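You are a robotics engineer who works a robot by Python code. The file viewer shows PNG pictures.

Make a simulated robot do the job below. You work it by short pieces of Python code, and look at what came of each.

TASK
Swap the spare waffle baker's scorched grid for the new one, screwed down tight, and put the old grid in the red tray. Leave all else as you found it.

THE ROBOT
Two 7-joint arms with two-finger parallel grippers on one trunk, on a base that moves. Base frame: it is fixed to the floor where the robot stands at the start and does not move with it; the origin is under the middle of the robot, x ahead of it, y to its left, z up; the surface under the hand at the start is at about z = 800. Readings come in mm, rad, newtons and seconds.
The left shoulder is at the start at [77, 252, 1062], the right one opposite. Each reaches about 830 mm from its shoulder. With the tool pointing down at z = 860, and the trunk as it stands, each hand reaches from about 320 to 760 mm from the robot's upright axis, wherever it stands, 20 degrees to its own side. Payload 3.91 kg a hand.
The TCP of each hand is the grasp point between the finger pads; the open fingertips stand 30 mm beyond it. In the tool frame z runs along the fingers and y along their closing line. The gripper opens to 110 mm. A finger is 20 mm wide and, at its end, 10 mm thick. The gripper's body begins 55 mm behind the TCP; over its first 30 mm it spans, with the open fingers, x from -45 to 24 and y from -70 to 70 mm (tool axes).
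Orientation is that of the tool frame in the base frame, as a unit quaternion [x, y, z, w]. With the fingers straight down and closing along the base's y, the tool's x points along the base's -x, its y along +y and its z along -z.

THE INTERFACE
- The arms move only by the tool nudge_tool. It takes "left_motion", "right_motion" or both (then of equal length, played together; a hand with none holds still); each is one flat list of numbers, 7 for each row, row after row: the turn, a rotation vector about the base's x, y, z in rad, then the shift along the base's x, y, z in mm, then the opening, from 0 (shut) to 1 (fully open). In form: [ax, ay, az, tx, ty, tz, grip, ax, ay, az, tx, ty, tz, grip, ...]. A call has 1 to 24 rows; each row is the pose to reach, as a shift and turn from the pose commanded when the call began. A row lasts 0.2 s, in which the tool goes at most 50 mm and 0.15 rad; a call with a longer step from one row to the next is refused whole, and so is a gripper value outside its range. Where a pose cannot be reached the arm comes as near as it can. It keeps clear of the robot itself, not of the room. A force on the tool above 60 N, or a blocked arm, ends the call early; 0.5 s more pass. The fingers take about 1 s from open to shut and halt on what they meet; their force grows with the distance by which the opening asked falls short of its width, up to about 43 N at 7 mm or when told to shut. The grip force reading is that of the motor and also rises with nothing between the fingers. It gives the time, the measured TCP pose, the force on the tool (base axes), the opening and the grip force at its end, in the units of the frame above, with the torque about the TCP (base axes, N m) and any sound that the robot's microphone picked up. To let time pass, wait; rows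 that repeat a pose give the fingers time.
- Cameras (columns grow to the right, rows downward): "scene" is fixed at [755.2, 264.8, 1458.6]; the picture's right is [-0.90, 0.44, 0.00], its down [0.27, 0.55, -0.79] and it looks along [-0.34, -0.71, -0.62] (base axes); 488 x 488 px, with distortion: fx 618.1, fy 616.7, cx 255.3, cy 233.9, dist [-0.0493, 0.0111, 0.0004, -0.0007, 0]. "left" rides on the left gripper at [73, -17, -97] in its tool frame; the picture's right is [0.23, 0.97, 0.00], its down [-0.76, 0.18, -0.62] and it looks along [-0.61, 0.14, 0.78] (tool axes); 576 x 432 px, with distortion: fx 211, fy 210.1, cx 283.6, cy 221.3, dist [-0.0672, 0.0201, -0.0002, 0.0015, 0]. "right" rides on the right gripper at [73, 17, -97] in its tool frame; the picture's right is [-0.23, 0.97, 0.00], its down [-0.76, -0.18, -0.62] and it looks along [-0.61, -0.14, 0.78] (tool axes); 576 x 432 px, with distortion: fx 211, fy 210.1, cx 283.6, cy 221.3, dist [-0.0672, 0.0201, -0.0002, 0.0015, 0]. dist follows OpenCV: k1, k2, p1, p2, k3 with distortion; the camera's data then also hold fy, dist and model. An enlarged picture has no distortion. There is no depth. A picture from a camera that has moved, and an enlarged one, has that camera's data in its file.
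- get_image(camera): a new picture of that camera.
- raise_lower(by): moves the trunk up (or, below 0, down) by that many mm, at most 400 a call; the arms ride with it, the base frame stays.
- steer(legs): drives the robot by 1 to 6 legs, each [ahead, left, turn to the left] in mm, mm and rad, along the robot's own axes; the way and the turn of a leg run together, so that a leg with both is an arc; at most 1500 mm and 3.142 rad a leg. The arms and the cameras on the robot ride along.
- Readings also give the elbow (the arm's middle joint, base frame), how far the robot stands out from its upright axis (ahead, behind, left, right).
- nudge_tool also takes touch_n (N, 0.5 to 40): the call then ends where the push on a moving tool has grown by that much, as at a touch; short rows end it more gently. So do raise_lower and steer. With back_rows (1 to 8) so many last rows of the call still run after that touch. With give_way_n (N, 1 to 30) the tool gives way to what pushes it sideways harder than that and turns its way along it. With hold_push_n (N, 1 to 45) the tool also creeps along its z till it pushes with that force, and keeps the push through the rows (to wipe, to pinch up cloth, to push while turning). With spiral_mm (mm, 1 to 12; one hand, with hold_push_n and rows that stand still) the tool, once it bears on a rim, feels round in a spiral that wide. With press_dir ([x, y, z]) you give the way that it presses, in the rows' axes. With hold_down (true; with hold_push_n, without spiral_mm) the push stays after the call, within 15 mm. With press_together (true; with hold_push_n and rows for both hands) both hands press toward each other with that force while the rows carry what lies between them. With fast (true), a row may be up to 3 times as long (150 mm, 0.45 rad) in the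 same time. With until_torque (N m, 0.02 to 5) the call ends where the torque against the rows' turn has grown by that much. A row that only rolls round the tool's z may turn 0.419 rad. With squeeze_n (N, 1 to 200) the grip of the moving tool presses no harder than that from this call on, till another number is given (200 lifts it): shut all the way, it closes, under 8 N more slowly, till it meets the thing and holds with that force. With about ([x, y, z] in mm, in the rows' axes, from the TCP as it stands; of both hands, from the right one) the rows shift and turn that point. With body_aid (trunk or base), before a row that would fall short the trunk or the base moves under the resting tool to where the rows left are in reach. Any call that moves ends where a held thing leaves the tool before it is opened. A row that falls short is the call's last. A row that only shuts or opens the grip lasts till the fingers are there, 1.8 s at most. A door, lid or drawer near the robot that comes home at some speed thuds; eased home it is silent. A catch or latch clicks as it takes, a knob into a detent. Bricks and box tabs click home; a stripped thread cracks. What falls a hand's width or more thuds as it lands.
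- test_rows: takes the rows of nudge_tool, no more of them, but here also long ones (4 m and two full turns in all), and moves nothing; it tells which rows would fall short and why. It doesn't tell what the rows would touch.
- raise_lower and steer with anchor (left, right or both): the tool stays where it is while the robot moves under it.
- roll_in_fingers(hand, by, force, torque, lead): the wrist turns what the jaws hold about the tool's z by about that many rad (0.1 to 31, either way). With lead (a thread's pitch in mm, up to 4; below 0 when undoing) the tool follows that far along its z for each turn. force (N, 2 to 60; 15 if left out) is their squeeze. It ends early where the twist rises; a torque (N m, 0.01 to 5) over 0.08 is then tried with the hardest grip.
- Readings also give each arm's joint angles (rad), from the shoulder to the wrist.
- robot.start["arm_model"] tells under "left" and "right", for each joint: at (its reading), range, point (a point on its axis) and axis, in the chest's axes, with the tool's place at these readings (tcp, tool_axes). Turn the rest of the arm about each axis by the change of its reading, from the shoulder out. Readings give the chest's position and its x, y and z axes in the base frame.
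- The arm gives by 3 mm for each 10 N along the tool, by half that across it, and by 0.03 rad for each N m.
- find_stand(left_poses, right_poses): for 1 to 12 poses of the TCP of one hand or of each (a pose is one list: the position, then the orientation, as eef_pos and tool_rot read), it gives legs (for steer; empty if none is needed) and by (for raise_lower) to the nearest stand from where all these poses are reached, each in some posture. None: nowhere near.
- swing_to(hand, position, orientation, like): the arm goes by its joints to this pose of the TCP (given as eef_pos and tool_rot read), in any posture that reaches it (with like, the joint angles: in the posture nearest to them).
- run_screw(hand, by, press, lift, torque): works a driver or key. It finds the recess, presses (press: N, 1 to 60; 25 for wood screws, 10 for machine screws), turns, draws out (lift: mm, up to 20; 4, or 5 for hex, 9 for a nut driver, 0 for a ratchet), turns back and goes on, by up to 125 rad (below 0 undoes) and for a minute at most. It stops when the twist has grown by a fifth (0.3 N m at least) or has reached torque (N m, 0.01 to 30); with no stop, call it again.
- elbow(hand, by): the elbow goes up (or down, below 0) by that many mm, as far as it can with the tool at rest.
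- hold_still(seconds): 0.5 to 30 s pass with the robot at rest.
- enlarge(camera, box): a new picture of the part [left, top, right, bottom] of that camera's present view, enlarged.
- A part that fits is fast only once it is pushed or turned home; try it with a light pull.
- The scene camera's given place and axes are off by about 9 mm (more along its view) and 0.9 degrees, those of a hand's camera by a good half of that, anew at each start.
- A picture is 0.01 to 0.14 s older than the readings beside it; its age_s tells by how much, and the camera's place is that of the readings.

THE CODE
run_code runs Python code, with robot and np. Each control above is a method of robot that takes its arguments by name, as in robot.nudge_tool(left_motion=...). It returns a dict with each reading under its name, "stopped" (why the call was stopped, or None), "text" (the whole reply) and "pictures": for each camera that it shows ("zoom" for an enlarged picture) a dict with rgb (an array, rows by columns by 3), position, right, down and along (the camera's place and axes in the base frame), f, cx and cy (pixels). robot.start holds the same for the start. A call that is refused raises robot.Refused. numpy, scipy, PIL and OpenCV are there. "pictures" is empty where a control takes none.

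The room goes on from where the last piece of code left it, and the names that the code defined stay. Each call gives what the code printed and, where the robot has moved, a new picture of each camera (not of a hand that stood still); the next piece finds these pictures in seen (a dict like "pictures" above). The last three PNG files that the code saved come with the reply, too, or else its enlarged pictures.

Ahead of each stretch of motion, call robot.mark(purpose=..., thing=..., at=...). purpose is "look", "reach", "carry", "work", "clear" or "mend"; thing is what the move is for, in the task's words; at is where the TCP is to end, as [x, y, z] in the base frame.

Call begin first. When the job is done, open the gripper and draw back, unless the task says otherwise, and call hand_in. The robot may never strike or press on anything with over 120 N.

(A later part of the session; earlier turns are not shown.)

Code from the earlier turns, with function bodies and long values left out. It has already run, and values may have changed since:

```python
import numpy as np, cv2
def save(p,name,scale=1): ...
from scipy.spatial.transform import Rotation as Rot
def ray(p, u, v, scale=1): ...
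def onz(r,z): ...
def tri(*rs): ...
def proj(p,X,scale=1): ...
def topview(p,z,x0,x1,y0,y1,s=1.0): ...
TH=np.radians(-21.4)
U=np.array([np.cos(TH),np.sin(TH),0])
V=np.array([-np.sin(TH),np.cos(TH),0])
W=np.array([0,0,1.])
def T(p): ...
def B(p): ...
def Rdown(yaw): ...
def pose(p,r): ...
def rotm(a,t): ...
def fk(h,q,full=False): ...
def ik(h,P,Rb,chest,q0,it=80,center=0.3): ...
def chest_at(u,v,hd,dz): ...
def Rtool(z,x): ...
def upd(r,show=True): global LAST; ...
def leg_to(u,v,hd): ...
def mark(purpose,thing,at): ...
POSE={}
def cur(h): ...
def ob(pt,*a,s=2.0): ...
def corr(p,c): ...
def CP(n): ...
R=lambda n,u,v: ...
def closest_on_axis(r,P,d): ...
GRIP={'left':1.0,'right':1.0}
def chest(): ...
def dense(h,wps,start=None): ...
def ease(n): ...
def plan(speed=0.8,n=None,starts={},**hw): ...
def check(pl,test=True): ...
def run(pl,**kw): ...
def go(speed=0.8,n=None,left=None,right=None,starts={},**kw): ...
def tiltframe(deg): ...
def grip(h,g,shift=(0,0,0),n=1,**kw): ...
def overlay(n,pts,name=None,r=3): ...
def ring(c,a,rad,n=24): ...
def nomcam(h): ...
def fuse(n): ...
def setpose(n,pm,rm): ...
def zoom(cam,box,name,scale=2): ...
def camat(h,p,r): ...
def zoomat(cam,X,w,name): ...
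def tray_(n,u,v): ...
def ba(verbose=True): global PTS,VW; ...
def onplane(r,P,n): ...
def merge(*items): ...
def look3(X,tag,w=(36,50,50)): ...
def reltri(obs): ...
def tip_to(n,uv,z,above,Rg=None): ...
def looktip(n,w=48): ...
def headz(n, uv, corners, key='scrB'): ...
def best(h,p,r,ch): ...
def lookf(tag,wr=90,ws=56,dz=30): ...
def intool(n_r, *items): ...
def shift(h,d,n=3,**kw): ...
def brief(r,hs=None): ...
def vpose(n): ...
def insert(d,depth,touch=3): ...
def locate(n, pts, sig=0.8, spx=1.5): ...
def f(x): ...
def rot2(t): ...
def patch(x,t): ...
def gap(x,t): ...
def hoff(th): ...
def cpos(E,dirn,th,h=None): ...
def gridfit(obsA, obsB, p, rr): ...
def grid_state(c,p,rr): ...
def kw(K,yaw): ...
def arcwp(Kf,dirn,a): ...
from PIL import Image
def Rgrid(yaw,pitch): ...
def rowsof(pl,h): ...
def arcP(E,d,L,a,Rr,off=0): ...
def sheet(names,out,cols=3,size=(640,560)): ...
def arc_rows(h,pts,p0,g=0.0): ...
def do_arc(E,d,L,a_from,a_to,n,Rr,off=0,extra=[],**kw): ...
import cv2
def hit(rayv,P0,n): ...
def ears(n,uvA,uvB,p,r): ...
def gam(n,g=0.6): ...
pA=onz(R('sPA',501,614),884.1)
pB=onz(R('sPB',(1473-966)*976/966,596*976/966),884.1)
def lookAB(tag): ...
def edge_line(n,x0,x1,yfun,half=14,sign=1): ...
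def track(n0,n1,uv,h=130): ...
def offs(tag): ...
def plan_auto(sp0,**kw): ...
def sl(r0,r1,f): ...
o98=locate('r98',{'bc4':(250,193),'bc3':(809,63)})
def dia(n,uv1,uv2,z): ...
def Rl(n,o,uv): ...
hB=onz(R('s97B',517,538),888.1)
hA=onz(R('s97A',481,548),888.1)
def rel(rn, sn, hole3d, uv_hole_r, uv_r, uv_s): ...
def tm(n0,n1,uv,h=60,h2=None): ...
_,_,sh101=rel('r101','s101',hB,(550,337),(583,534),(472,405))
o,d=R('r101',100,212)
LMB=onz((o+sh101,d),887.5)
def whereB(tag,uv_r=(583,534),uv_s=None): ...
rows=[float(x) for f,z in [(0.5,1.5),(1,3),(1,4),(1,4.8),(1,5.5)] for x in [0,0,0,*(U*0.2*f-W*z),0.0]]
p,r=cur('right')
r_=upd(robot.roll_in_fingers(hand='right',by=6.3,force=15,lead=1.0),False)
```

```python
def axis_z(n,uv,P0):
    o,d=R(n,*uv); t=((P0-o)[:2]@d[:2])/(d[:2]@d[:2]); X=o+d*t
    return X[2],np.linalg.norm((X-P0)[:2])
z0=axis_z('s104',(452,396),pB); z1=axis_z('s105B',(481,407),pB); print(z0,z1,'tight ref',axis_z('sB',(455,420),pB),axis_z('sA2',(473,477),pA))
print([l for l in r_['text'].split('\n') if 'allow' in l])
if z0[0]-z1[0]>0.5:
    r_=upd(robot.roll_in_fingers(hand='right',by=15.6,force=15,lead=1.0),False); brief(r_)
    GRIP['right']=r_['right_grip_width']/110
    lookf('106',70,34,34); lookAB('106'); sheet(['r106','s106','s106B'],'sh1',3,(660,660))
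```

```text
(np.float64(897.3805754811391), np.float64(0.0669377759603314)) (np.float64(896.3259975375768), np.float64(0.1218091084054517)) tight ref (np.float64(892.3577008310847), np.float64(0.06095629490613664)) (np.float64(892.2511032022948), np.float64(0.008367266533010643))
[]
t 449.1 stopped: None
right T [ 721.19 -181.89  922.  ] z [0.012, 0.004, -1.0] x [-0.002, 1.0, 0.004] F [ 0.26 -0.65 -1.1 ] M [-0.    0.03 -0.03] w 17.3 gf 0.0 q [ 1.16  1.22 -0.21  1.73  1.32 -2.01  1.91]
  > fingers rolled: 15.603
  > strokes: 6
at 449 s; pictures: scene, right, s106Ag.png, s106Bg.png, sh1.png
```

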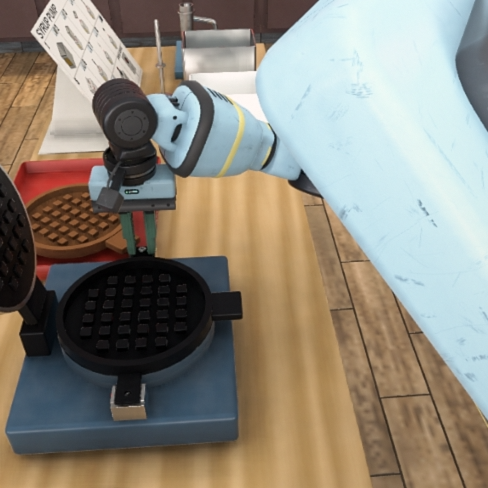

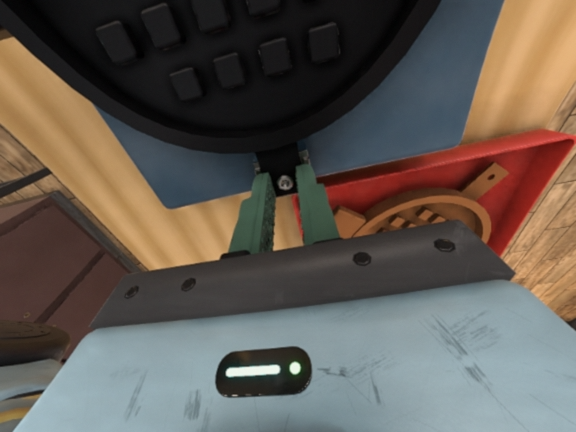

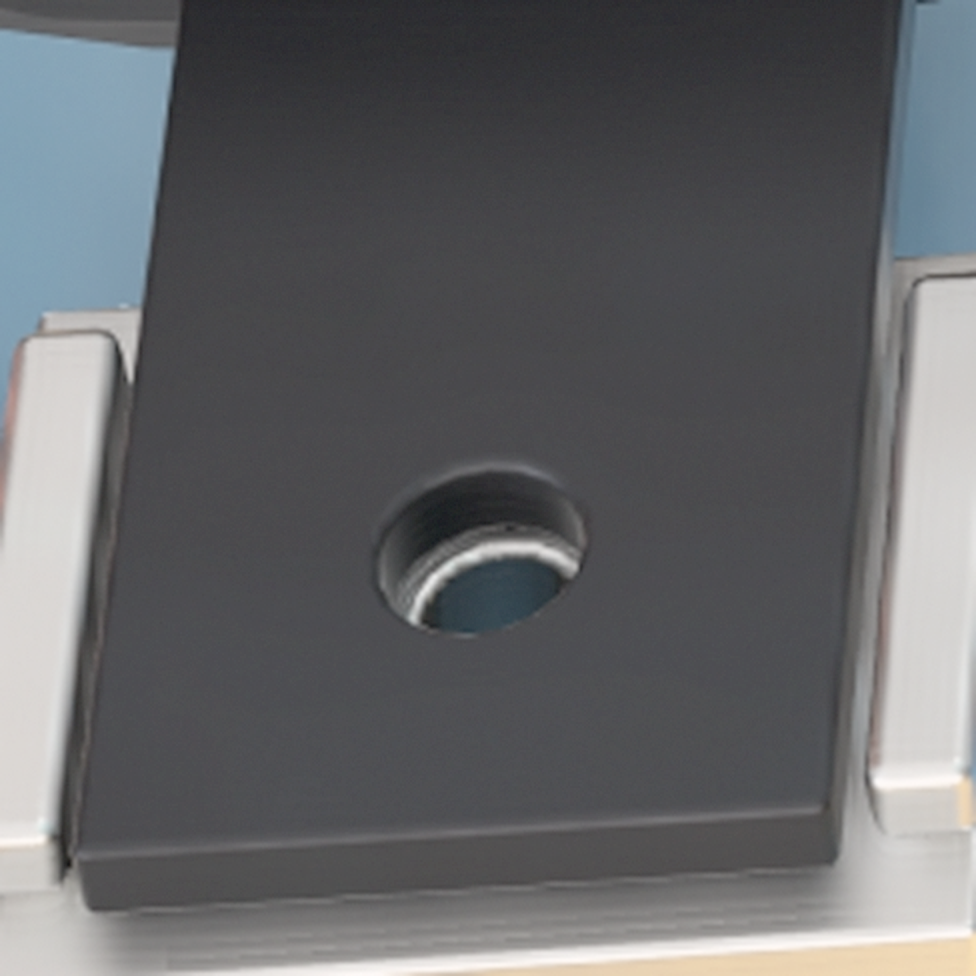

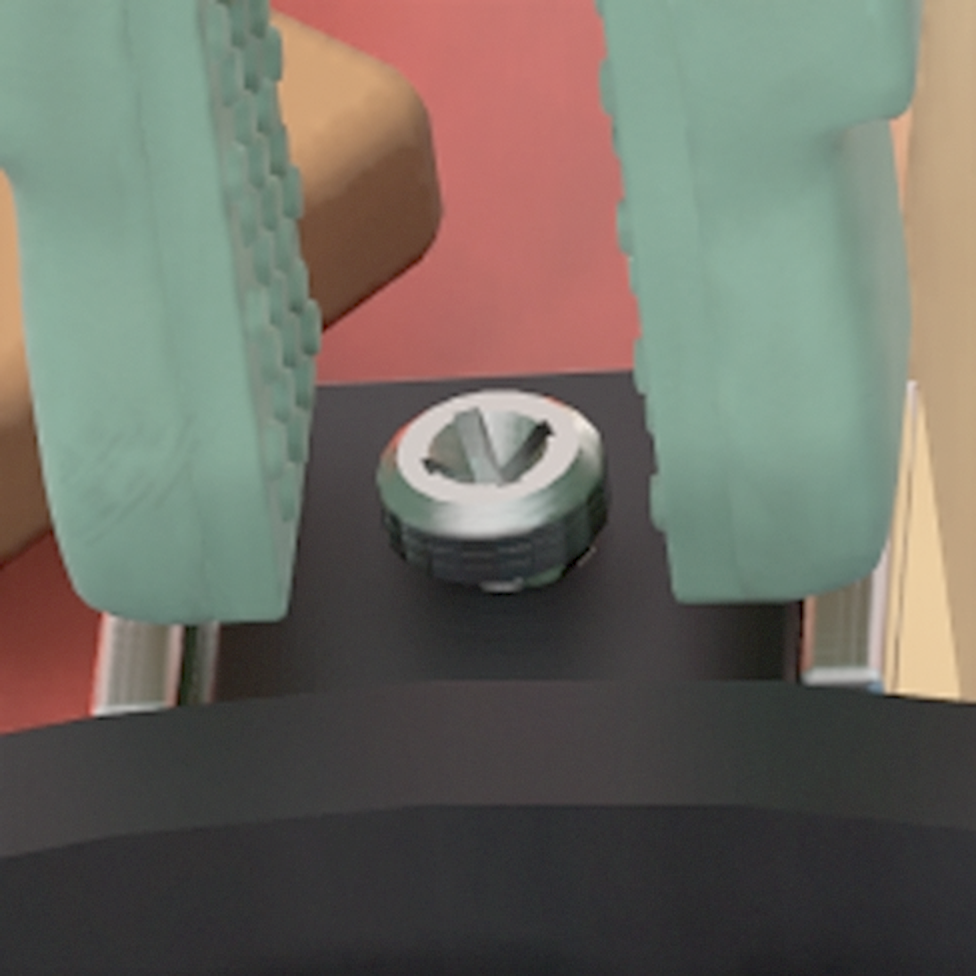

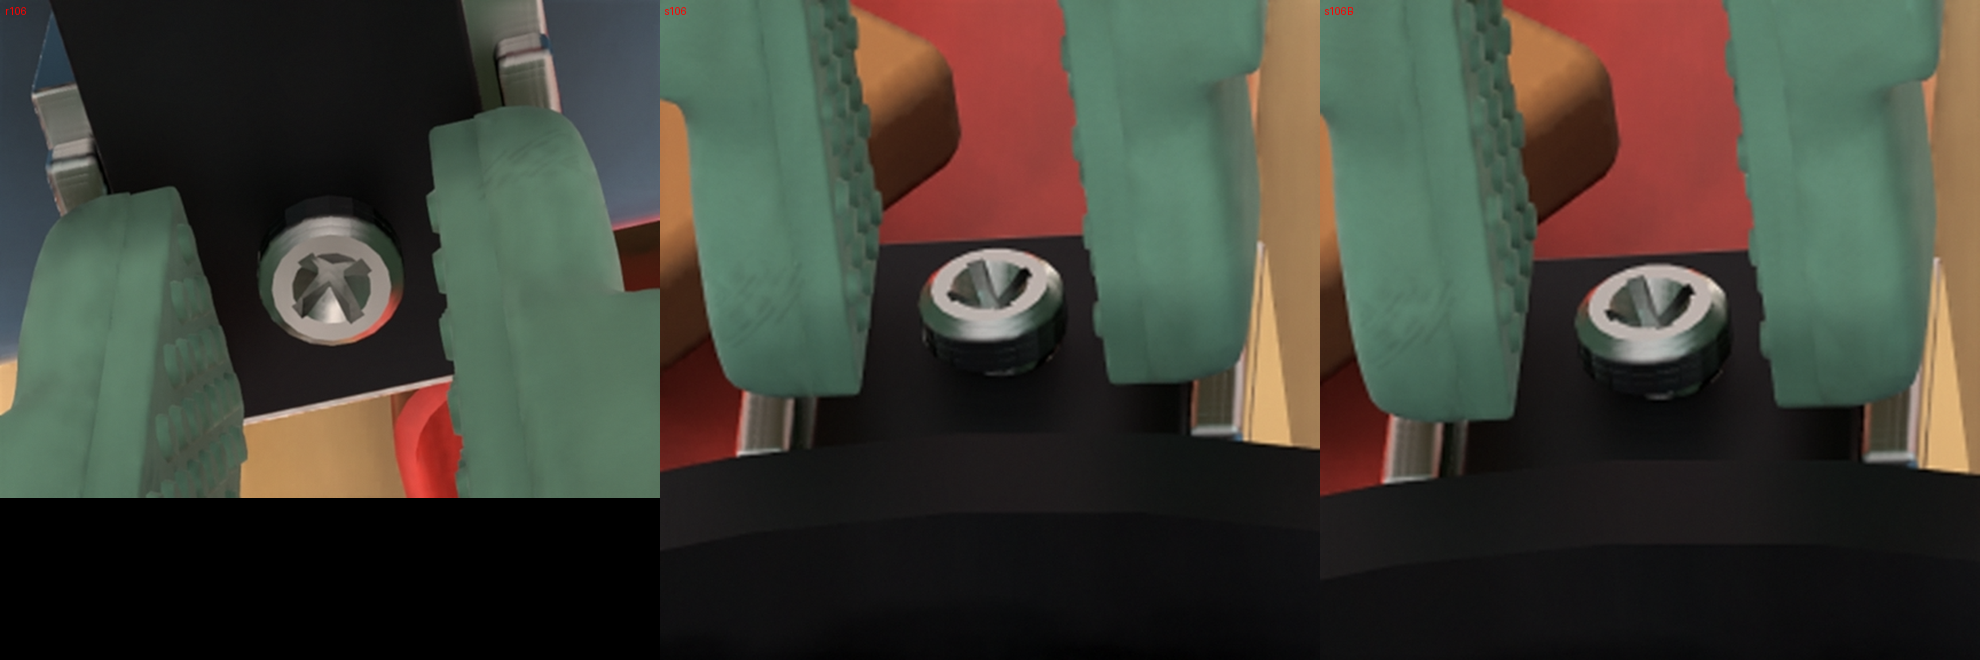

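```python
print(axis_z('s106B',(489,446),pB))
p,r=cur('right')
tgt=PTS['bh2'].copy(); tgt[2]=846; tgt=tgt-U*0.8-V*0.7
Rb2=Rdown(TH+1.1)
def yw(f): return Rdown(TH-1.57+f*2.67)
pl=plan_auto(0.85,right=[(p+W*22,r,0.2),(B([703,-135,968]),yw(0.12),0.2),(B([700,0,970]),yw(0.38),0.2),(B([745,115,968]),yw(0.62),0.2),(B([840,225,935]),yw(0.87),0.2),(tgt+W*42-U*6-V*5,Rb2,0.2),(tgt+W*15,Rb2,0.2)])
rows=rowsof(pl,'right')
for rw in rows: print(T(p+rw[3:6]),rw[:3],round(rw[6],2))
check(pl)
print([ (j['range']) for j in robot.start['arm_model']['right']['joints']] if 'joints' in robot.start['arm_model']['right'] else robot.start['arm_model']['right'].keys())
print(T(np.array(r_['right_elbow'])))
```

```text
(np.float64(893.8834569276506), np.float64(0.015016665063774696))
[ 721.19 -181.89  935.76] [0. 0. 0.] 0.18
[ 720.46 -180.61  949.33] [-0.    0.    0.04] 0.2
[ 713.63 -167.51  960.31] [-0.    0.01  0.15] 0.2
[ 703.78 -140.76  967.55] [-0.    0.01  0.29] 0.2
[ 702.11 -116.2   968.61] [-0.    0.01  0.43] 0.2
[701.2  -89.21 969.23] [-0.    0.01  0.57] 0.2
[700.55 -60.67 969.65] [-0.    0.01  0.71] 0.2
[700.16 -31.89 969.9 ] [-0.    0.01  0.85] 0.2
[700.    -4.21 970.  ] [-0.01  0.01  0.99] 0.2
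[702.38  21.98 969.92] [-0.01  0.01  1.13] 0.2
[710.3   47.71 969.65] [-0.01  0.01  1.27] 0.2
[721.96  72.99 969.18] [-0.01  0.01  1.41] 0.2
[735.44  97.81 968.54] [-0.01  0.01  1.55] 0.2
[749.15 122.15 967.6 ] [-0.01  0.01  1.7 ] 0.2
[766.2  146.21 964.14] [-0.01  0.01  1.84] 0.2
[786.63 169.9  957.91] [-0.01  0.01  1.98] 0.2
[808.71 193.04 949.53] [-0.01  0.01  2.12] 0.2
[830.76 215.44 939.65] [-0.01  0.01  2.26] 0.2
[852.4  237.73 928.1 ] [-0.01  0.01  2.4 ] 0.2
[875.55 260.41 910.64] [-0.02  0.01  2.54] 0.2
[889.42 273.27 892.33] [-0.02  0.01  2.65] 0.2
[895.33 278.36 873.68] [-0.02  0.01  2.67] 0.2
[897.5  280.09 861.  ] [-0.02  0.01  2.67] 0.2
right 23 rows; margin 0.17 err 0.0 [ 2.12  0.07 -1.61  0.72  1.6  -1.53 -0.34] [ 653.64   91.37 1061.33]
every row is in reach
dict_keys(['at', 'range', 'point', 'axis', 'slides', 'tcp', 'tool_axes'])
[ 444.8  -248.11  986.9 ]
at 449 s; pictures: scene
```

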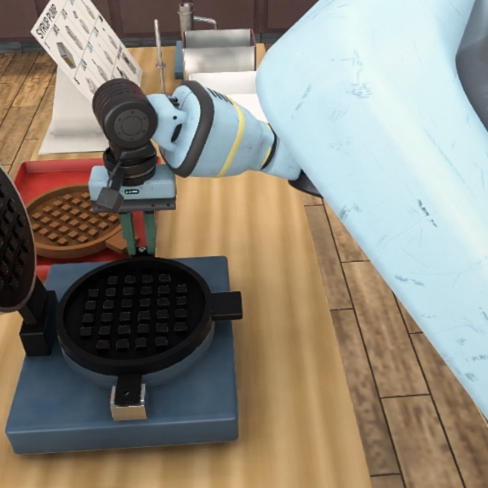

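```python
q=np.array(r_['right_joint angles']); ch=chest()
print(robot.start['arm_model']['right']['range'])
for rw in rows:
    out=ik('right',p+rw[3:6],Rot.from_rotvec(rw[:3])*r,ch,q,80,0.0)
    q=out[0]; print([np.round(T(x),0) if isinstance(x,np.ndarray) and x.shape==(3,) else np.round(x,2) for x in out])
```

```text
[[-1.15192, 2.96706], [-0.40143, 2.56563], [-2.56563, 2.56563], [0.03491, 2.51327], [-2.86234, 2.86234], [-2.00713, 2.00713], [-3.00197, 3.00197]]
[array([ 1.25,  1.25, -0.28,  1.72,  1.37, -2.01,  1.92]), np.float64(0.0), np.float64(0.0), array([ 447., -252.,  998.])]
[array([ 1.34,  1.28, -0.37,  1.71,  1.41, -2.01,  1.9 ]), np.float64(0.0), np.float64(0.0), array([ 448., -255., 1011.])]
[array([ 1.41,  1.31, -0.45,  1.76,  1.47, -2.01,  1.85]), np.float64(0.0), np.float64(0.0), array([ 446., -257., 1021.])]
[array([ 1.49,  1.32, -0.54,  1.84,  1.53, -2.01,  1.82]), np.float64(0.02), np.float64(0.0), array([ 448., -257., 1029.])]
[array([ 1.56,  1.29, -0.61,  1.89,  1.55, -2.01,  1.76]), np.float64(0.02), np.float64(0.0), array([ 458., -253., 1029.])]
[array([ 1.63,  1.26, -0.68,  1.93,  1.57, -2.01,  1.71]), np.float64(0.01), np.float64(0.0), array([ 470., -247., 1029.])]
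[array([ 1.7 ,  1.21, -0.75,  1.97,  1.59, -2.01,  1.66]), np.float64(0.01), np.float64(0.0), array([ 485., -239., 1029.])]
[array([ 1.76,  1.16, -0.81,  2.  ,  1.6 , -2.01,  1.61]), np.float64(0.0), np.float64(0.0), array([ 502., -229., 1029.])]
[array([ 1.8 ,  1.1 , -0.86,  2.01,  1.61, -2.01,  1.55]), np.float64(0.0), np.float64(0.0), array([ 519., -217., 1029.])]
[array([ 1.84,  1.03, -0.9 ,  2.02,  1.61, -2.01,  1.48]), np.float64(0.0), np.float64(0.0), array([ 537., -203., 1029.])]
[array([ 1.87,  0.96, -0.94,  1.99,  1.6 , -2.01,  1.39]), np.float64(0.0), np.float64(0.0), array([ 556., -186., 1029.])]
[array([ 1.9 ,  0.88, -0.98,  1.94,  1.58, -2.01,  1.28]), np.float64(0.0), np.float64(0.0), array([ 575., -165., 1029.])]
[array([ 1.92,  0.79, -1.01,  1.88,  1.55, -2.01,  1.16]), np.float64(0.0), np.float64(0.0), array([ 592., -143., 1029.])]
[array([ 1.94,  0.71, -1.03,  1.81,  1.52, -2.  ,  1.02]), np.float64(0.0), np.float64(0.0), array([ 607., -120., 1030.])]
[array([ 1.96,  0.63, -1.06,  1.72,  1.48, -1.99,  0.87]), np.float64(0.0), np.float64(0.02), array([ 620.,  -96., 1031.])]
[array([ 1.97,  0.55, -1.09,  1.61,  1.44, -1.97,  0.69]), np.float64(0.0), np.float64(0.04), array([ 632.,  -71., 1033.])]
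[array([ 1.99,  0.47, -1.13,  1.48,  1.4 , -1.93,  0.51]), np.float64(0.0), np.float64(0.07), array([ 641.,  -44., 1035.])]
[array([ 2.  ,  0.38, -1.16,  1.34,  1.37, -1.89,  0.31]), np.float64(0.0), np.float64(0.11), array([ 648.,  -16., 1038.])]
[array([ 2.02,  0.29, -1.2 ,  1.18,  1.34, -1.85,  0.11]), np.float64(0.0), np.float64(0.16), array([ 653.,   15., 1042.])]
[array([ 2.03,  0.18, -1.23,  0.98,  1.31, -1.78, -0.12]), np.float64(0.0), np.float64(0.23), array([ 656.,   52., 1044.])]
[array([ 2.03,  0.11, -1.26,  0.83,  1.29, -1.73, -0.29]), np.float64(0.0), np.float64(0.28), array([ 654.,   77., 1043.])]
[array([ 2.02,  0.07, -1.27,  0.75,  1.28, -1.69, -0.35]), np.float64(0.0), np.float64(0.32), array([ 653.,   90., 1037.])]
[array([ 2.  ,  0.05, -1.28,  0.72,  1.27, -1.66, -0.36]), np.float64(0.0), np.float64(0.35), array([ 651.,   95., 1032.])]
at 449 s; pictures: none, as the robot has not moved
```

```python
mark('reach','second screw',tgt)
r_=run(pl)
p,r=cur('right')
zoomat('right',p+r.apply([0,0,36]),130,'r107')
```

```text
t 454.0 stopped: None
right T [898.32 277.94 859.9 ] z [-0.003, -0.003, -1.0] x [-0.446, -0.895, 0.004] F [0.46 1.58 0.  ] M [-0.02  0.   -0.05] w 22.4 gf 0.0 q [ 2.06  0.07 -1.46  0.74  1.45 -1.59 -0.35]
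at 454 s; pictures: scene, right, r107.png
```

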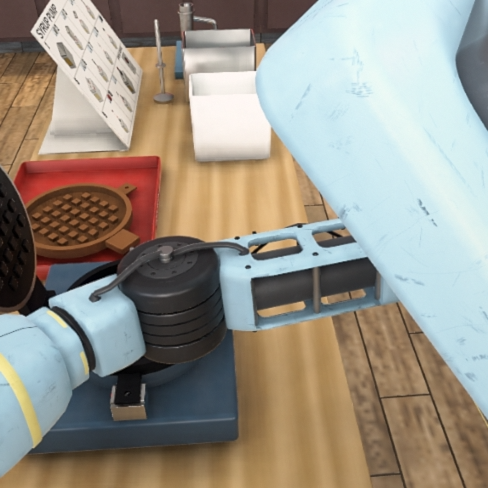

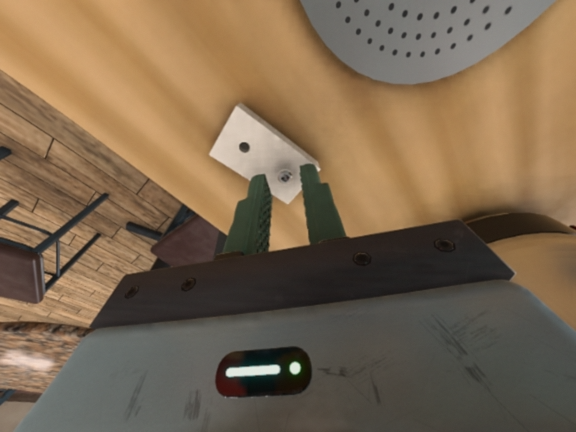

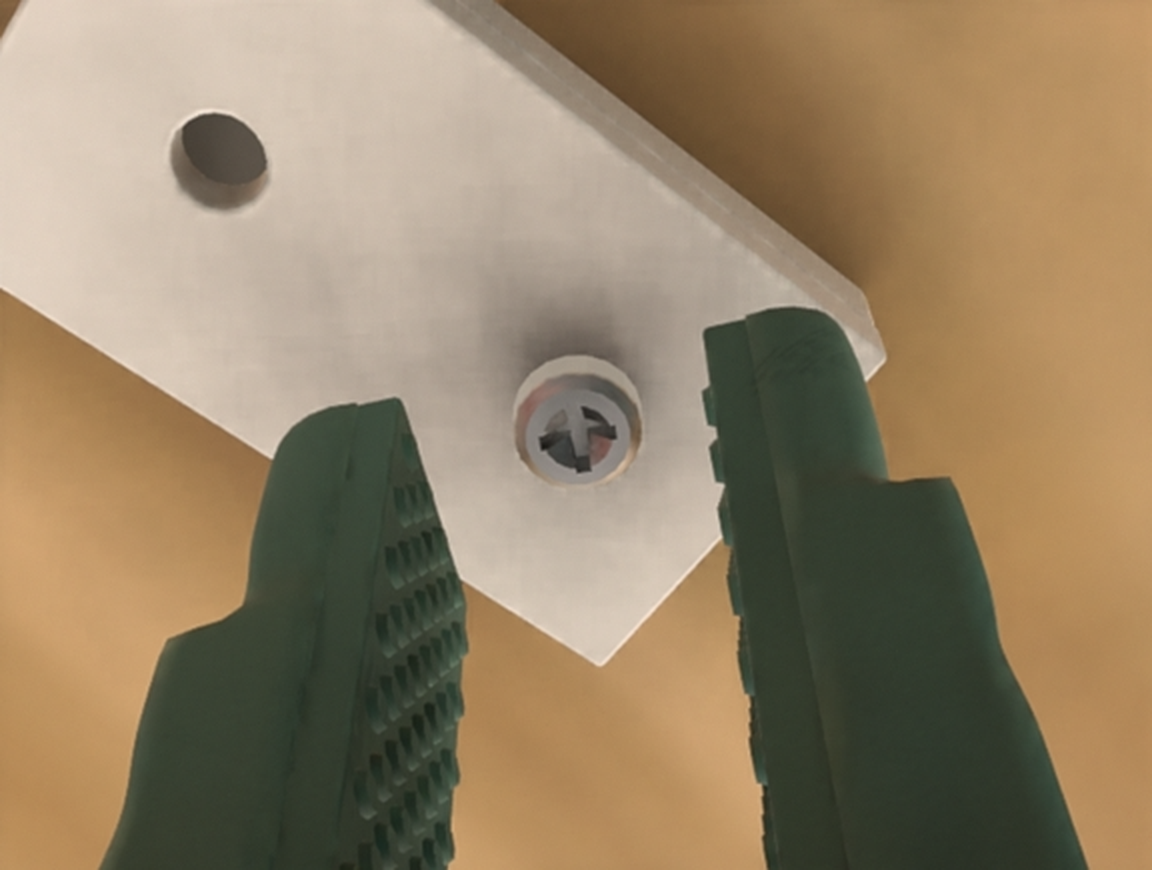

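```python
o107=locate('r107',{'bh1':(220,160),'bc2':(601,666),'bc1':(886,358)}); print(T(o107[0]))
XA,e=tri(Rl('r98',o98,(688,787)),Rl('r107',o107,(578,437))); print(T(XA),e)
for z in (817,818,819,820): print(T(onz(Rl('r107',o107,(578,437)),z)),T(onz(Rl('r98',o98,(688,787)),z)))
print([ (z,np.linalg.norm(onz(Rl('r107',o107,(514,425)),z)-onz(Rl('r107',o107,(643,420)),z))) for z in (814,816,818)])
```

```text
view shift [-0.44  0.   -0.67] res [-0.39  0.9  -0.11 -1.19  0.58 -0.03]
[896.89 278.95 858.54]
[897.37 279.47 820.24] [0.05, 0.05]
[898.45 280.82 817.  ] [897.09 281.79 817.  ]
[898.13 280.42 818.  ] [897.17 281.06 818.  ]
[897.81 280.01 819.  ] [897.25 280.32 819.  ]
[897.49 279.61 820.  ] [897.33 279.59 820.  ]
[(814, np.float64(11.170068704300611)), (816, np.float64(11.016115555104605)), (818, np.float64(10.86216240590854))]
at 454 s; pictures: none, as the robot has not moved
```

```python
r_=shift('right',U*0.6+V*0.75-W*12.5,3)
p,r=cur('right')
zoomat('right',p+r.apply([0,0,36]),130,'r108')
```

```text
t 454.9 stopped: None
right T [897.1  281.33 847.5 ] z [-0.004, -0.004, -1.0] x [-0.45, -0.893, 0.006] F [-0.15 -0.17  0.6 ] M [ 0.   -0.01  0.01] w 22.4 gf 0.1 q [ 2.04  0.06 -1.46  0.71  1.44 -1.58 -0.36]
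at 455 s; pictures: scene, right, r108.png
```

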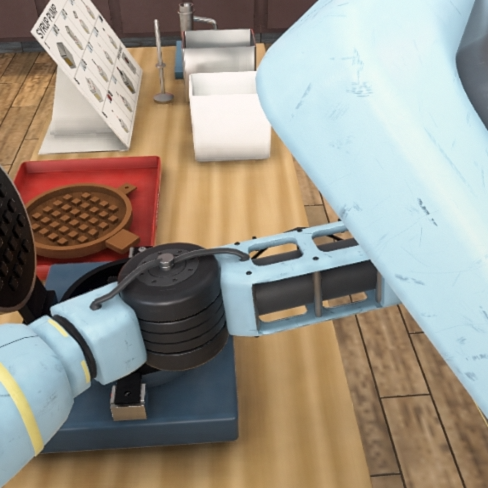

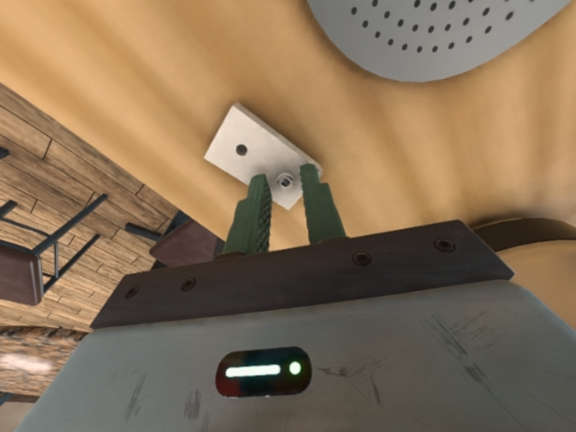

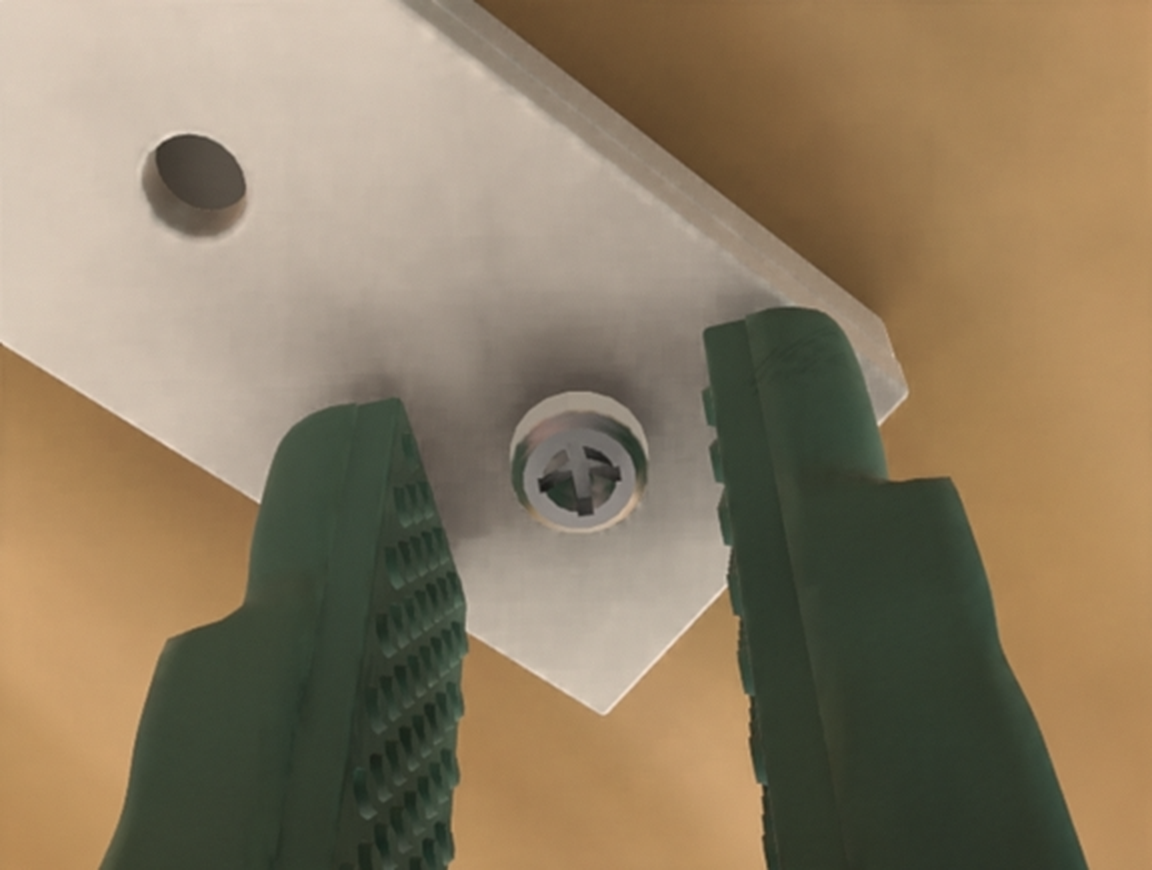

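```python
o108=locate('r108',{'bh1':(194,186),'bc2':(605,715),'bc1':(909,394)}); print(T(o108[0]))
for z in (819,819.7,820.2):
    X=onz(Rl('r108',o108,(580,479)),z); print(z,T(X),o108[1].inv().apply(X-o108[0]))
```

```text
view shift [ 0.77 -0.38  0.05] res [ 0.12  0.22 -0.66  0.03  0.29 -0.22]
[898.24 280.6  847.37]
819 [897.77 280.04 819.  ] [ 0.59  0.13 28.37]
819.7 [897.53 279.74 819.7 ] [ 0.96  0.21 27.67]
820.2 [897.36 279.53 820.2 ] [ 1.22  0.27 27.17]
at 455 s; pictures: none, as the robot has not moved
```

```python
d=-U*0.55-V*0.7-W*1.7
rows=[0,0,0,*map(float,d),0.15]+[0,0,0,*map(float,d),0.0]
r_=upd(robot.nudge_tool(right_motion=rows,squeeze_n=21),False); GRIP['right']=0.0; brief(r_)
p,r=cur('right')
zoomat('right',p+r.apply([0,0,36]),130,'r109')
uv1,m1=tm('r108','r109',(194,186),70); uv2,m2=tm('r108','r109',(580,479),45)
uv3,m3=tm('r108','r109',(909,394),28)
print(uv1,m1,uv2,m2,uv3,m3)
o109=locate('r109',{'bh1':uv1,'bc1':uv3}); print(T(o109[0]))
X=onz(Rl('r109',o109,uv2),819.7); xt=o109[1].inv().apply(X-o109[0]); print(T(X),xt)
aimA=(hA+pA)/2; aimA[2]=923.5
RA=Rdown(TH+1.65)
if 9.2<r_['right_grip_width']<11 and abs(xt[0])<1.3 and 24<xt[2]<27.3:
    mark('carry','second screw',aimA)
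    r_=shift('right',W*10,3,touch_n=6)
    if not r_['stopped'] and r_['right_grip_width']>8:
        p,r=cur('right')
        pl=plan_auto(0.7,right=[(p+W*25-U*6-V*6,r,0.0),(B([835,212,935]),sl(r,RA,0.4),0.0),(B([752,112,958]),sl(r,RA,0.9),0.0),(aimA+W*22+V*5+U*4,RA,0.0),(aimA+W*8,RA,0.0)])
        check(pl)
        r_=run(pl)
        lookf('110',70,40,34); gam('r110')
```

```text
t 456.0 stopped: None
right T [898.55 280.93 847.4 ] z [-0.004, -0.004, -1.0] x [-0.45, -0.893, 0.006] F [0.56 0.22 0.3 ] M [ 0.   -0.01  0.  ] w 9.8 gf 22.9 q [ 2.04  0.06 -1.46  0.71  1.44 -1.57 -0.36]
(191, 192) 0.99 (579, 498) 0.89 (911, 401) 0.92
view shift [ 0.25 -0.5  -0.81] res [ 0.12  0.43 -0.22 -0.59]
[898.2  280.58 846.29]
[898.22 280.5  819.7 ] [-0.07 -0.12 26.59]
t 457.0 stopped: None
right T [897.51 281.92 857.  ] z [-0.004, -0.004, -1.0] x [-0.45, -0.893, 0.006] F [-0.3  -0.33  0.6 ] M [0.03 0.02 0.02] w 9.9 gf 22.7 q [ 2.06  0.05 -1.46  0.7   1.44 -1.59 -0.36]
right 13 rows; margin 0.37 err 0.0 [ 2.32  0.98 -1.63  1.99  1.7  -1.61 -0.54] [ 556.85 -185.31 1104.18]
every row is in reach
t 459.9 stopped: None
right T [722.08  74.29 931.5 ] z [-0.0, 0.007, -1.0] x [0.08, -0.997, -0.007] F [0.41 0.05 0.2 ] M [0. 0. 0.] w 9.9 gf 22.4 q [ 2.07  0.97 -1.32  1.98  1.62 -1.76 -0.54]
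at 460 s; pictures: scene, right, r110.png, s110.png, r110g.png
```

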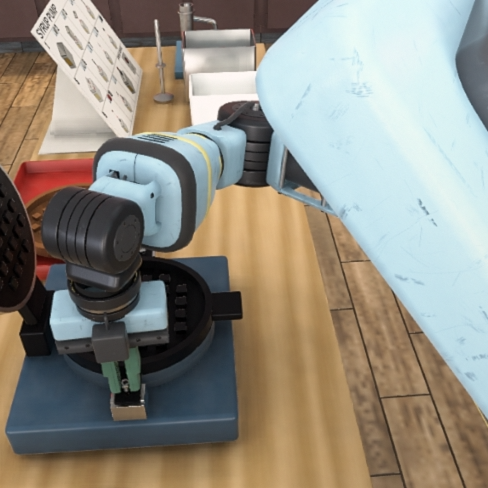

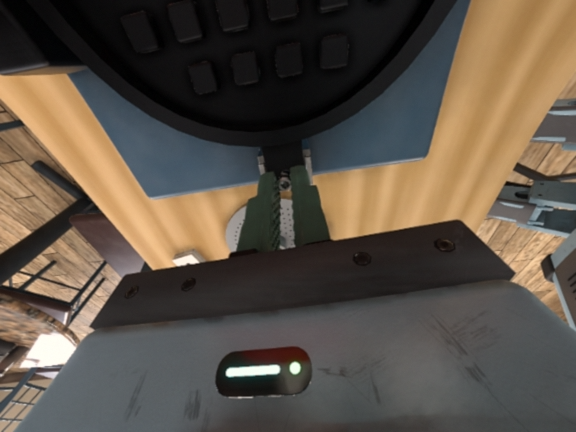

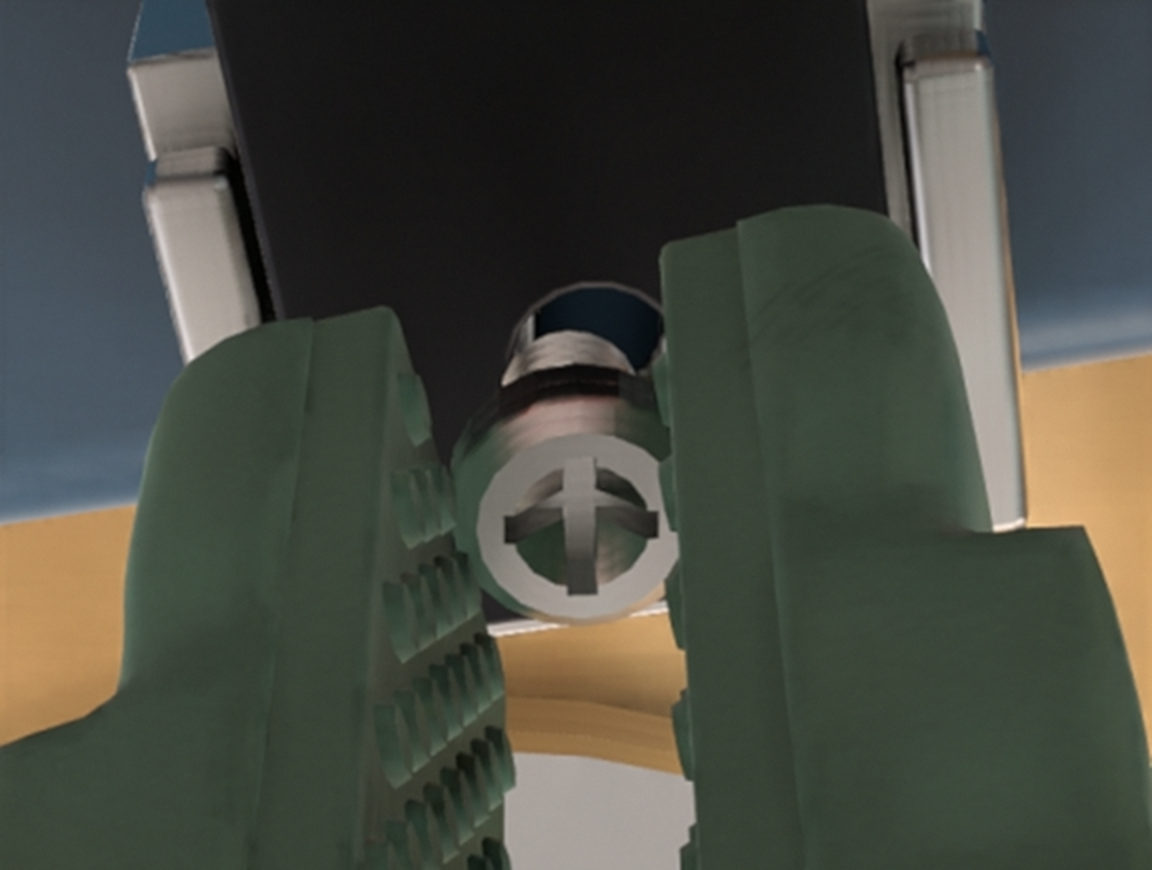

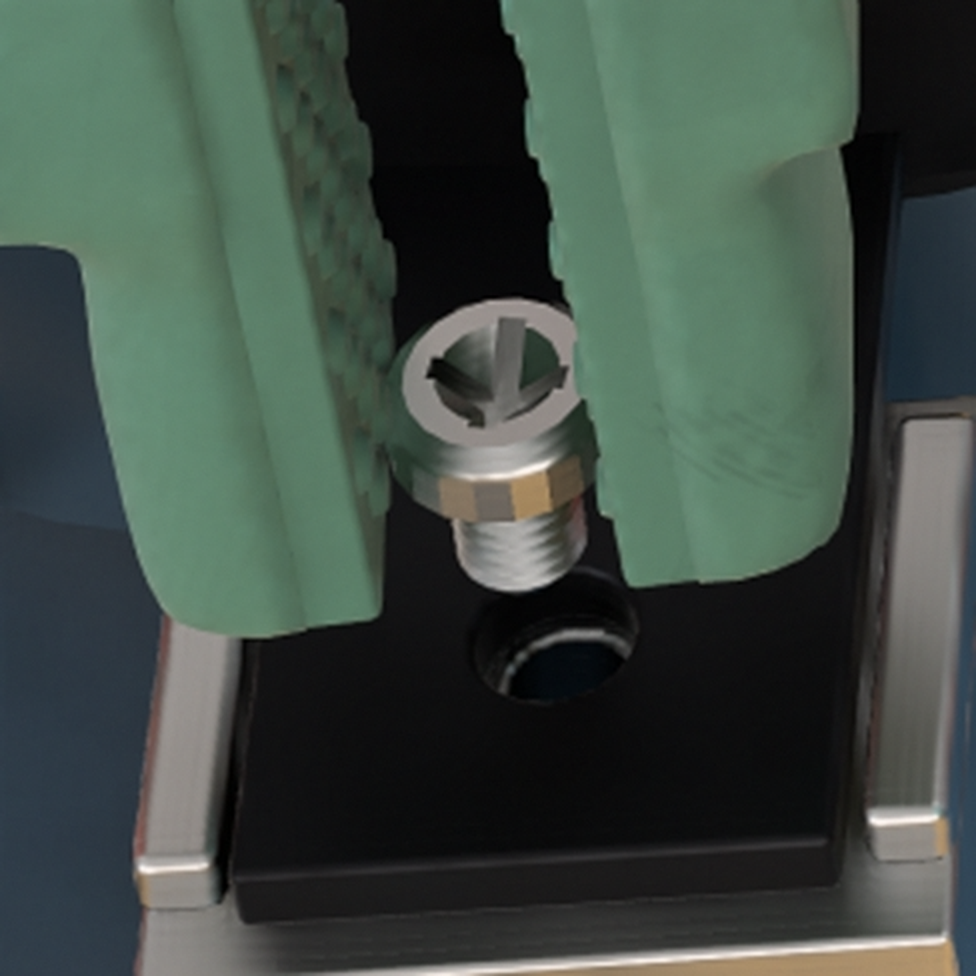

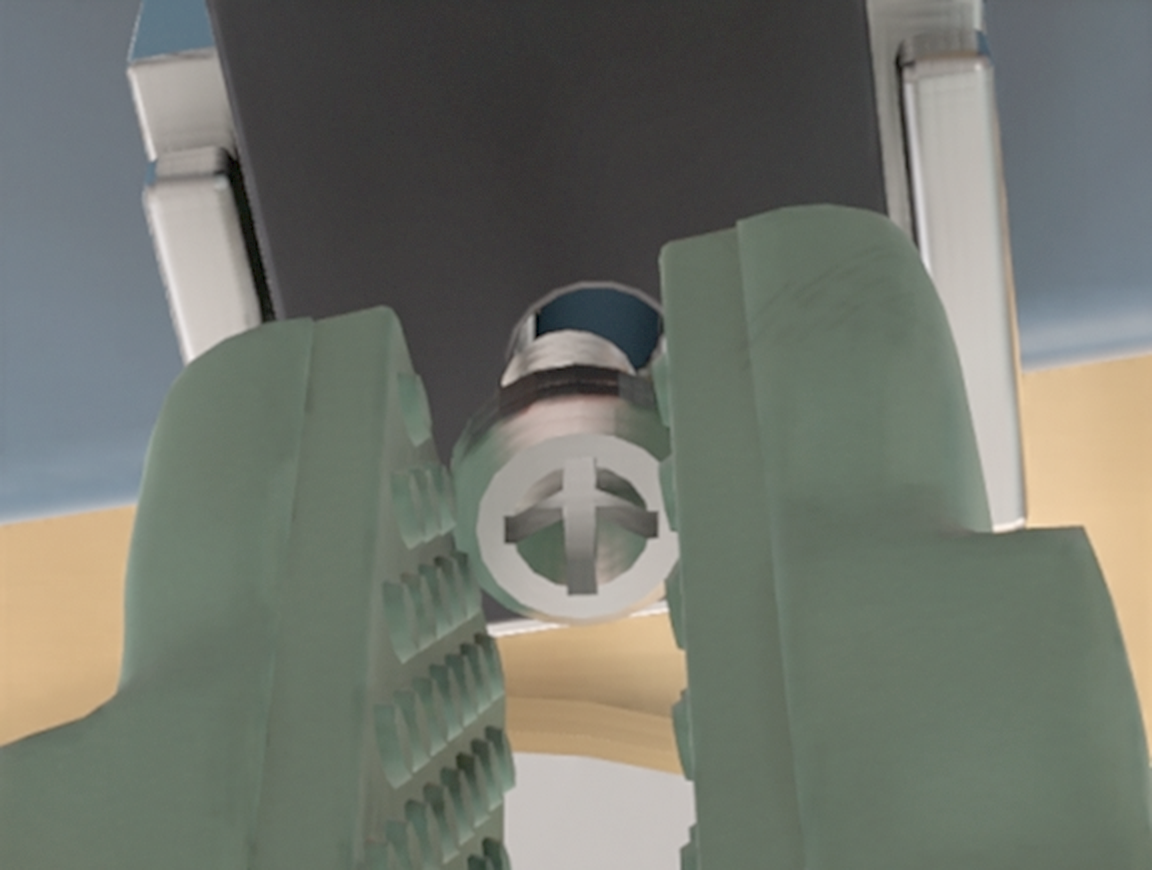

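```python
Xh,e,sh110=rel('r110','s110',hA,(592,358),(581,526),(497,372)); print(T(Xh),e,T(sh110)-T(np.zeros(3)))
Xt,e,_=rel('r110','s110',hA,(592,358),(568,392),(522,543)); print(T(Xt),e)
print('post',T(pA),'ear',T(hA))
print('in tool',POSE['r110'][2].inv().apply(Xh-POSE['r110'][1]-sh110))
o,d=R('r110',185,185); LMA=onz((o+sh110,d),887.5); print(T(LMA))
o,d=R('r110',947,68); print(T(onz((o+sh110,d),887.5)), T(onz(R('s110',938,420),887.5)))
def whereA(tag,uv_r=(581,526),uv_s=None):
    uvl,m1=tm('r110','r'+tag,(185,185),70,60)
    m2=None
    if uv_s is None: uv_s,m2=tm('s110','s'+tag,(497,372),75,65)
    X,e,sh=rel('r'+tag,'s'+tag,LMA,uvl,uv_r,uv_s)
    print('head',T(X),'off post',(T(X)-T(pA))[:2],e,m1,m2,'TCP',T(POSE['r'+tag][1]+sh)); return X
```

```text
[720.73  74.65 905.68] [0.02, 0.02] [-0.89  0.42  0.16]
[721.17  74.79 893.38] [0.0, 0.0]
post [719.95  75.95 884.1 ] ear [720.18  75.97 888.1 ]
in tool [ 0.45  0.01 25.67]
[736.89  65.11 887.5 ]
[702.92  65.02 887.5 ] [703.1   64.18 887.5 ]
at 460 s; pictures: none, as the robot has not moved
```

```python
r_=shift('right',-U*0.7+V*1.0-W*4.0,2)
lookf('111',70,40,34); X=whereA('111')
```

```text
t 460.6 stopped: None
right T [719.35  75.48 927.  ] z [-0.0, 0.007, -1.0] x [0.077, -0.997, -0.007] F [-0.33  0.3  -1.  ] M [-0.01 -0.    0.01] w 9.9 gf 22.8 q [ 2.06  0.97 -1.32  1.98  1.61 -1.75 -0.53]
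head [719.77  75.4  900.95] off post [-0.18 -0.55] [0.05, 0.05] 0.99 0.99 TCP [719.72  75.68 926.6 ]
at 461 s; pictures: scene, right, r111.png, s111.png
```

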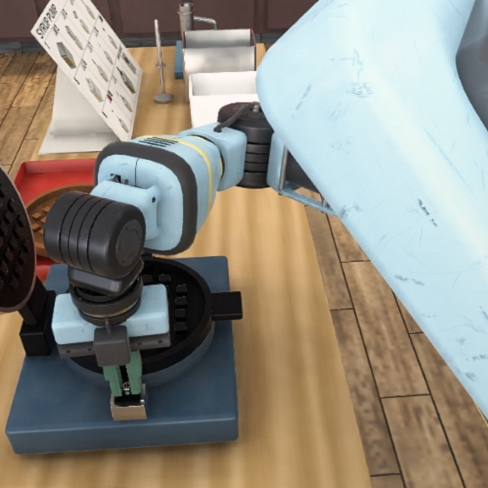

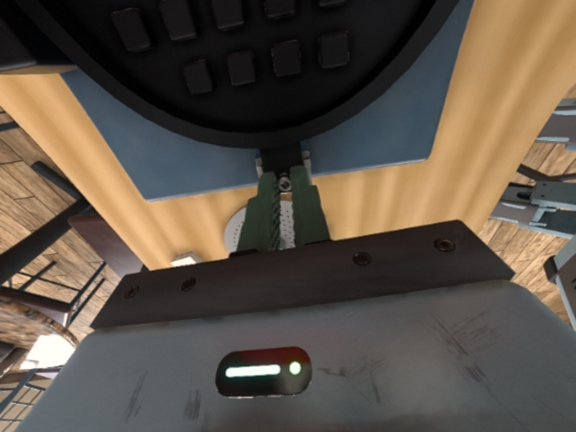

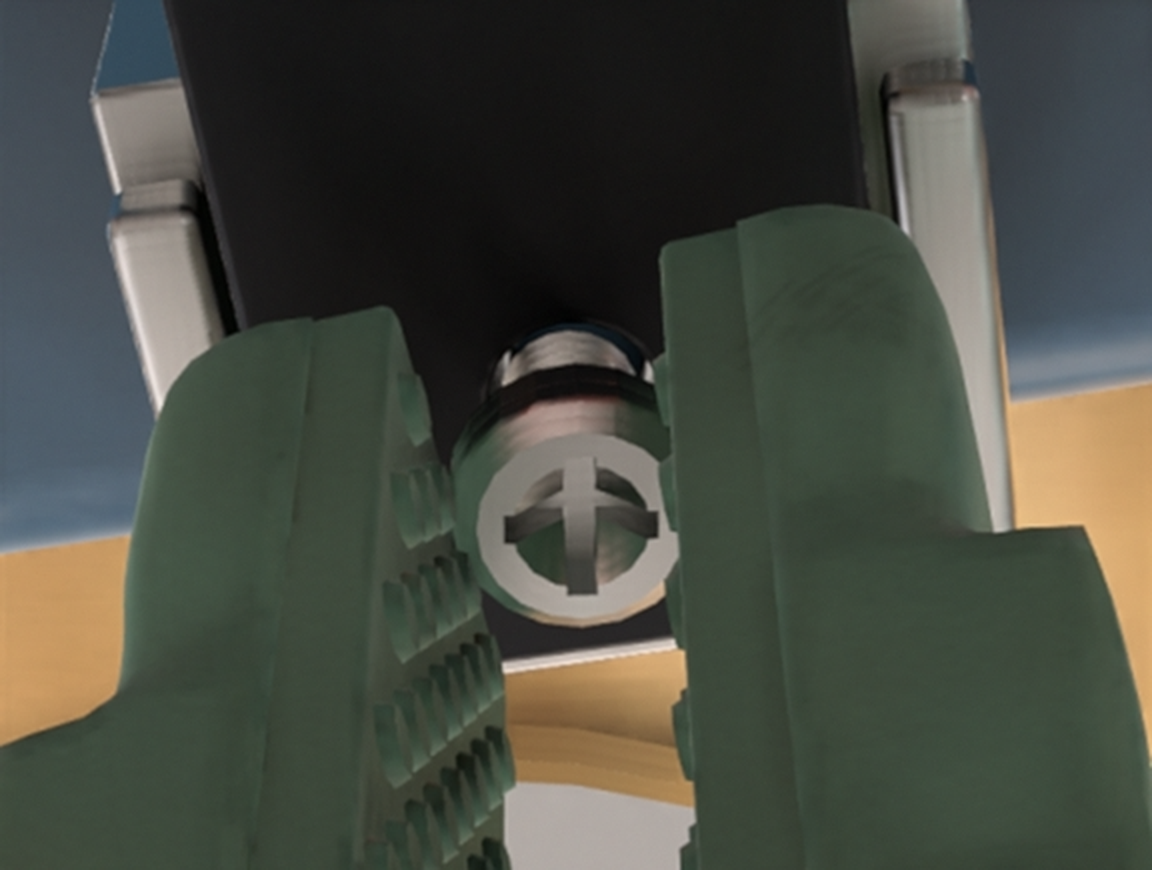

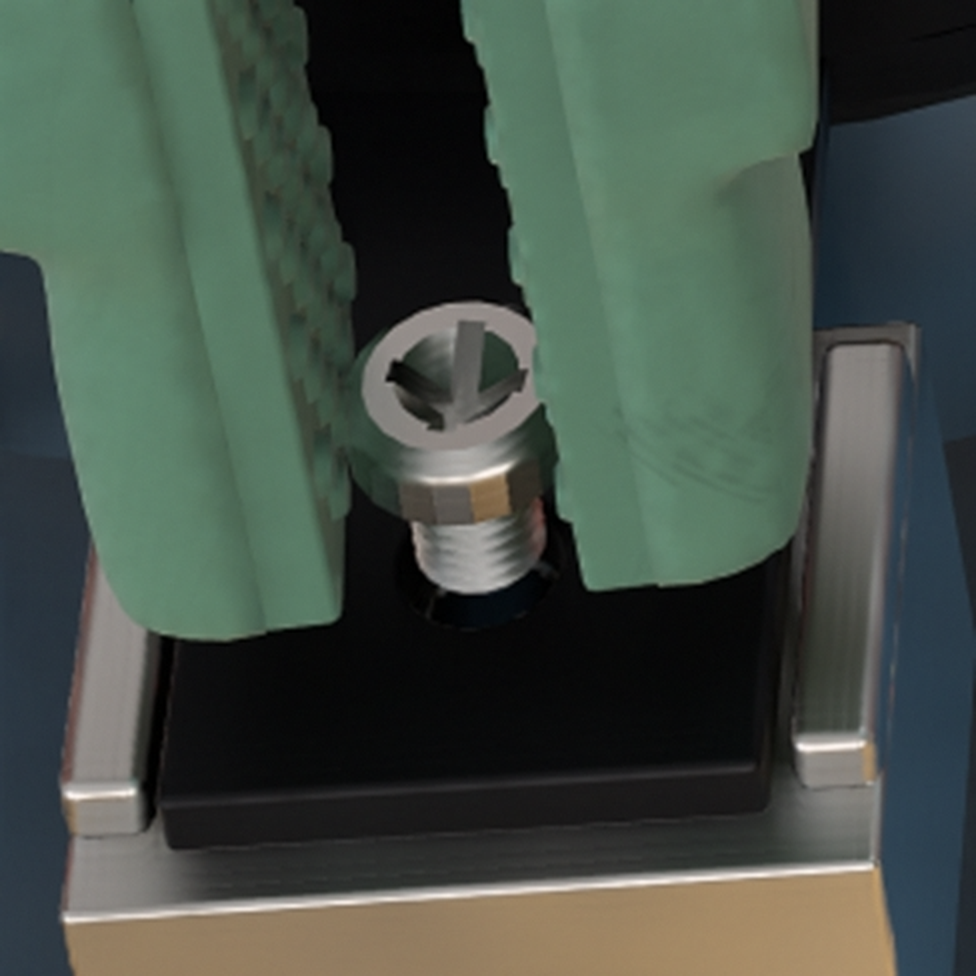

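```python
rows=[float(x) for f,z in [(0.8,1.2),(1,3),(1,4),(1,4.8),(1,5.5)] for x in [0,0,0,*(V*0.6*f-W*z),0.0]]
r_=upd(robot.nudge_tool(right_motion=rows,touch_n=3),False); brief(r_)
lookf('112',70,40,34); X=whereA('112')
```

```text
t 462.1 stopped: stopped in row 5 (right hand): the force on the tool changed by as much as was asked; the commanded pose now lies on the row's line, as far along as the tool got
right T [720.83  74.45 922.9 ] z [-0.001, 0.003, -1.0] x [0.077, -0.997, -0.003] F [ 0.06 -2.34 -0.2 ] M [-0.09 -0.    0.03] w 9.9 gf 22.2 q [ 2.05  0.96 -1.33  1.98  1.6  -1.75 -0.53]
  > stopped in row 5 (right hand): the force on the tool changed by as much as was asked; the commanded pose now lies on the row's line, as far along as the tool got
head [719.77  76.36 897.77] off post [-0.18  0.42] [0.11, 0.11] 0.98 0.98 TCP [719.66  76.57 923.69]
at 462 s; pictures: scene, right, r112.png, s112.png
```

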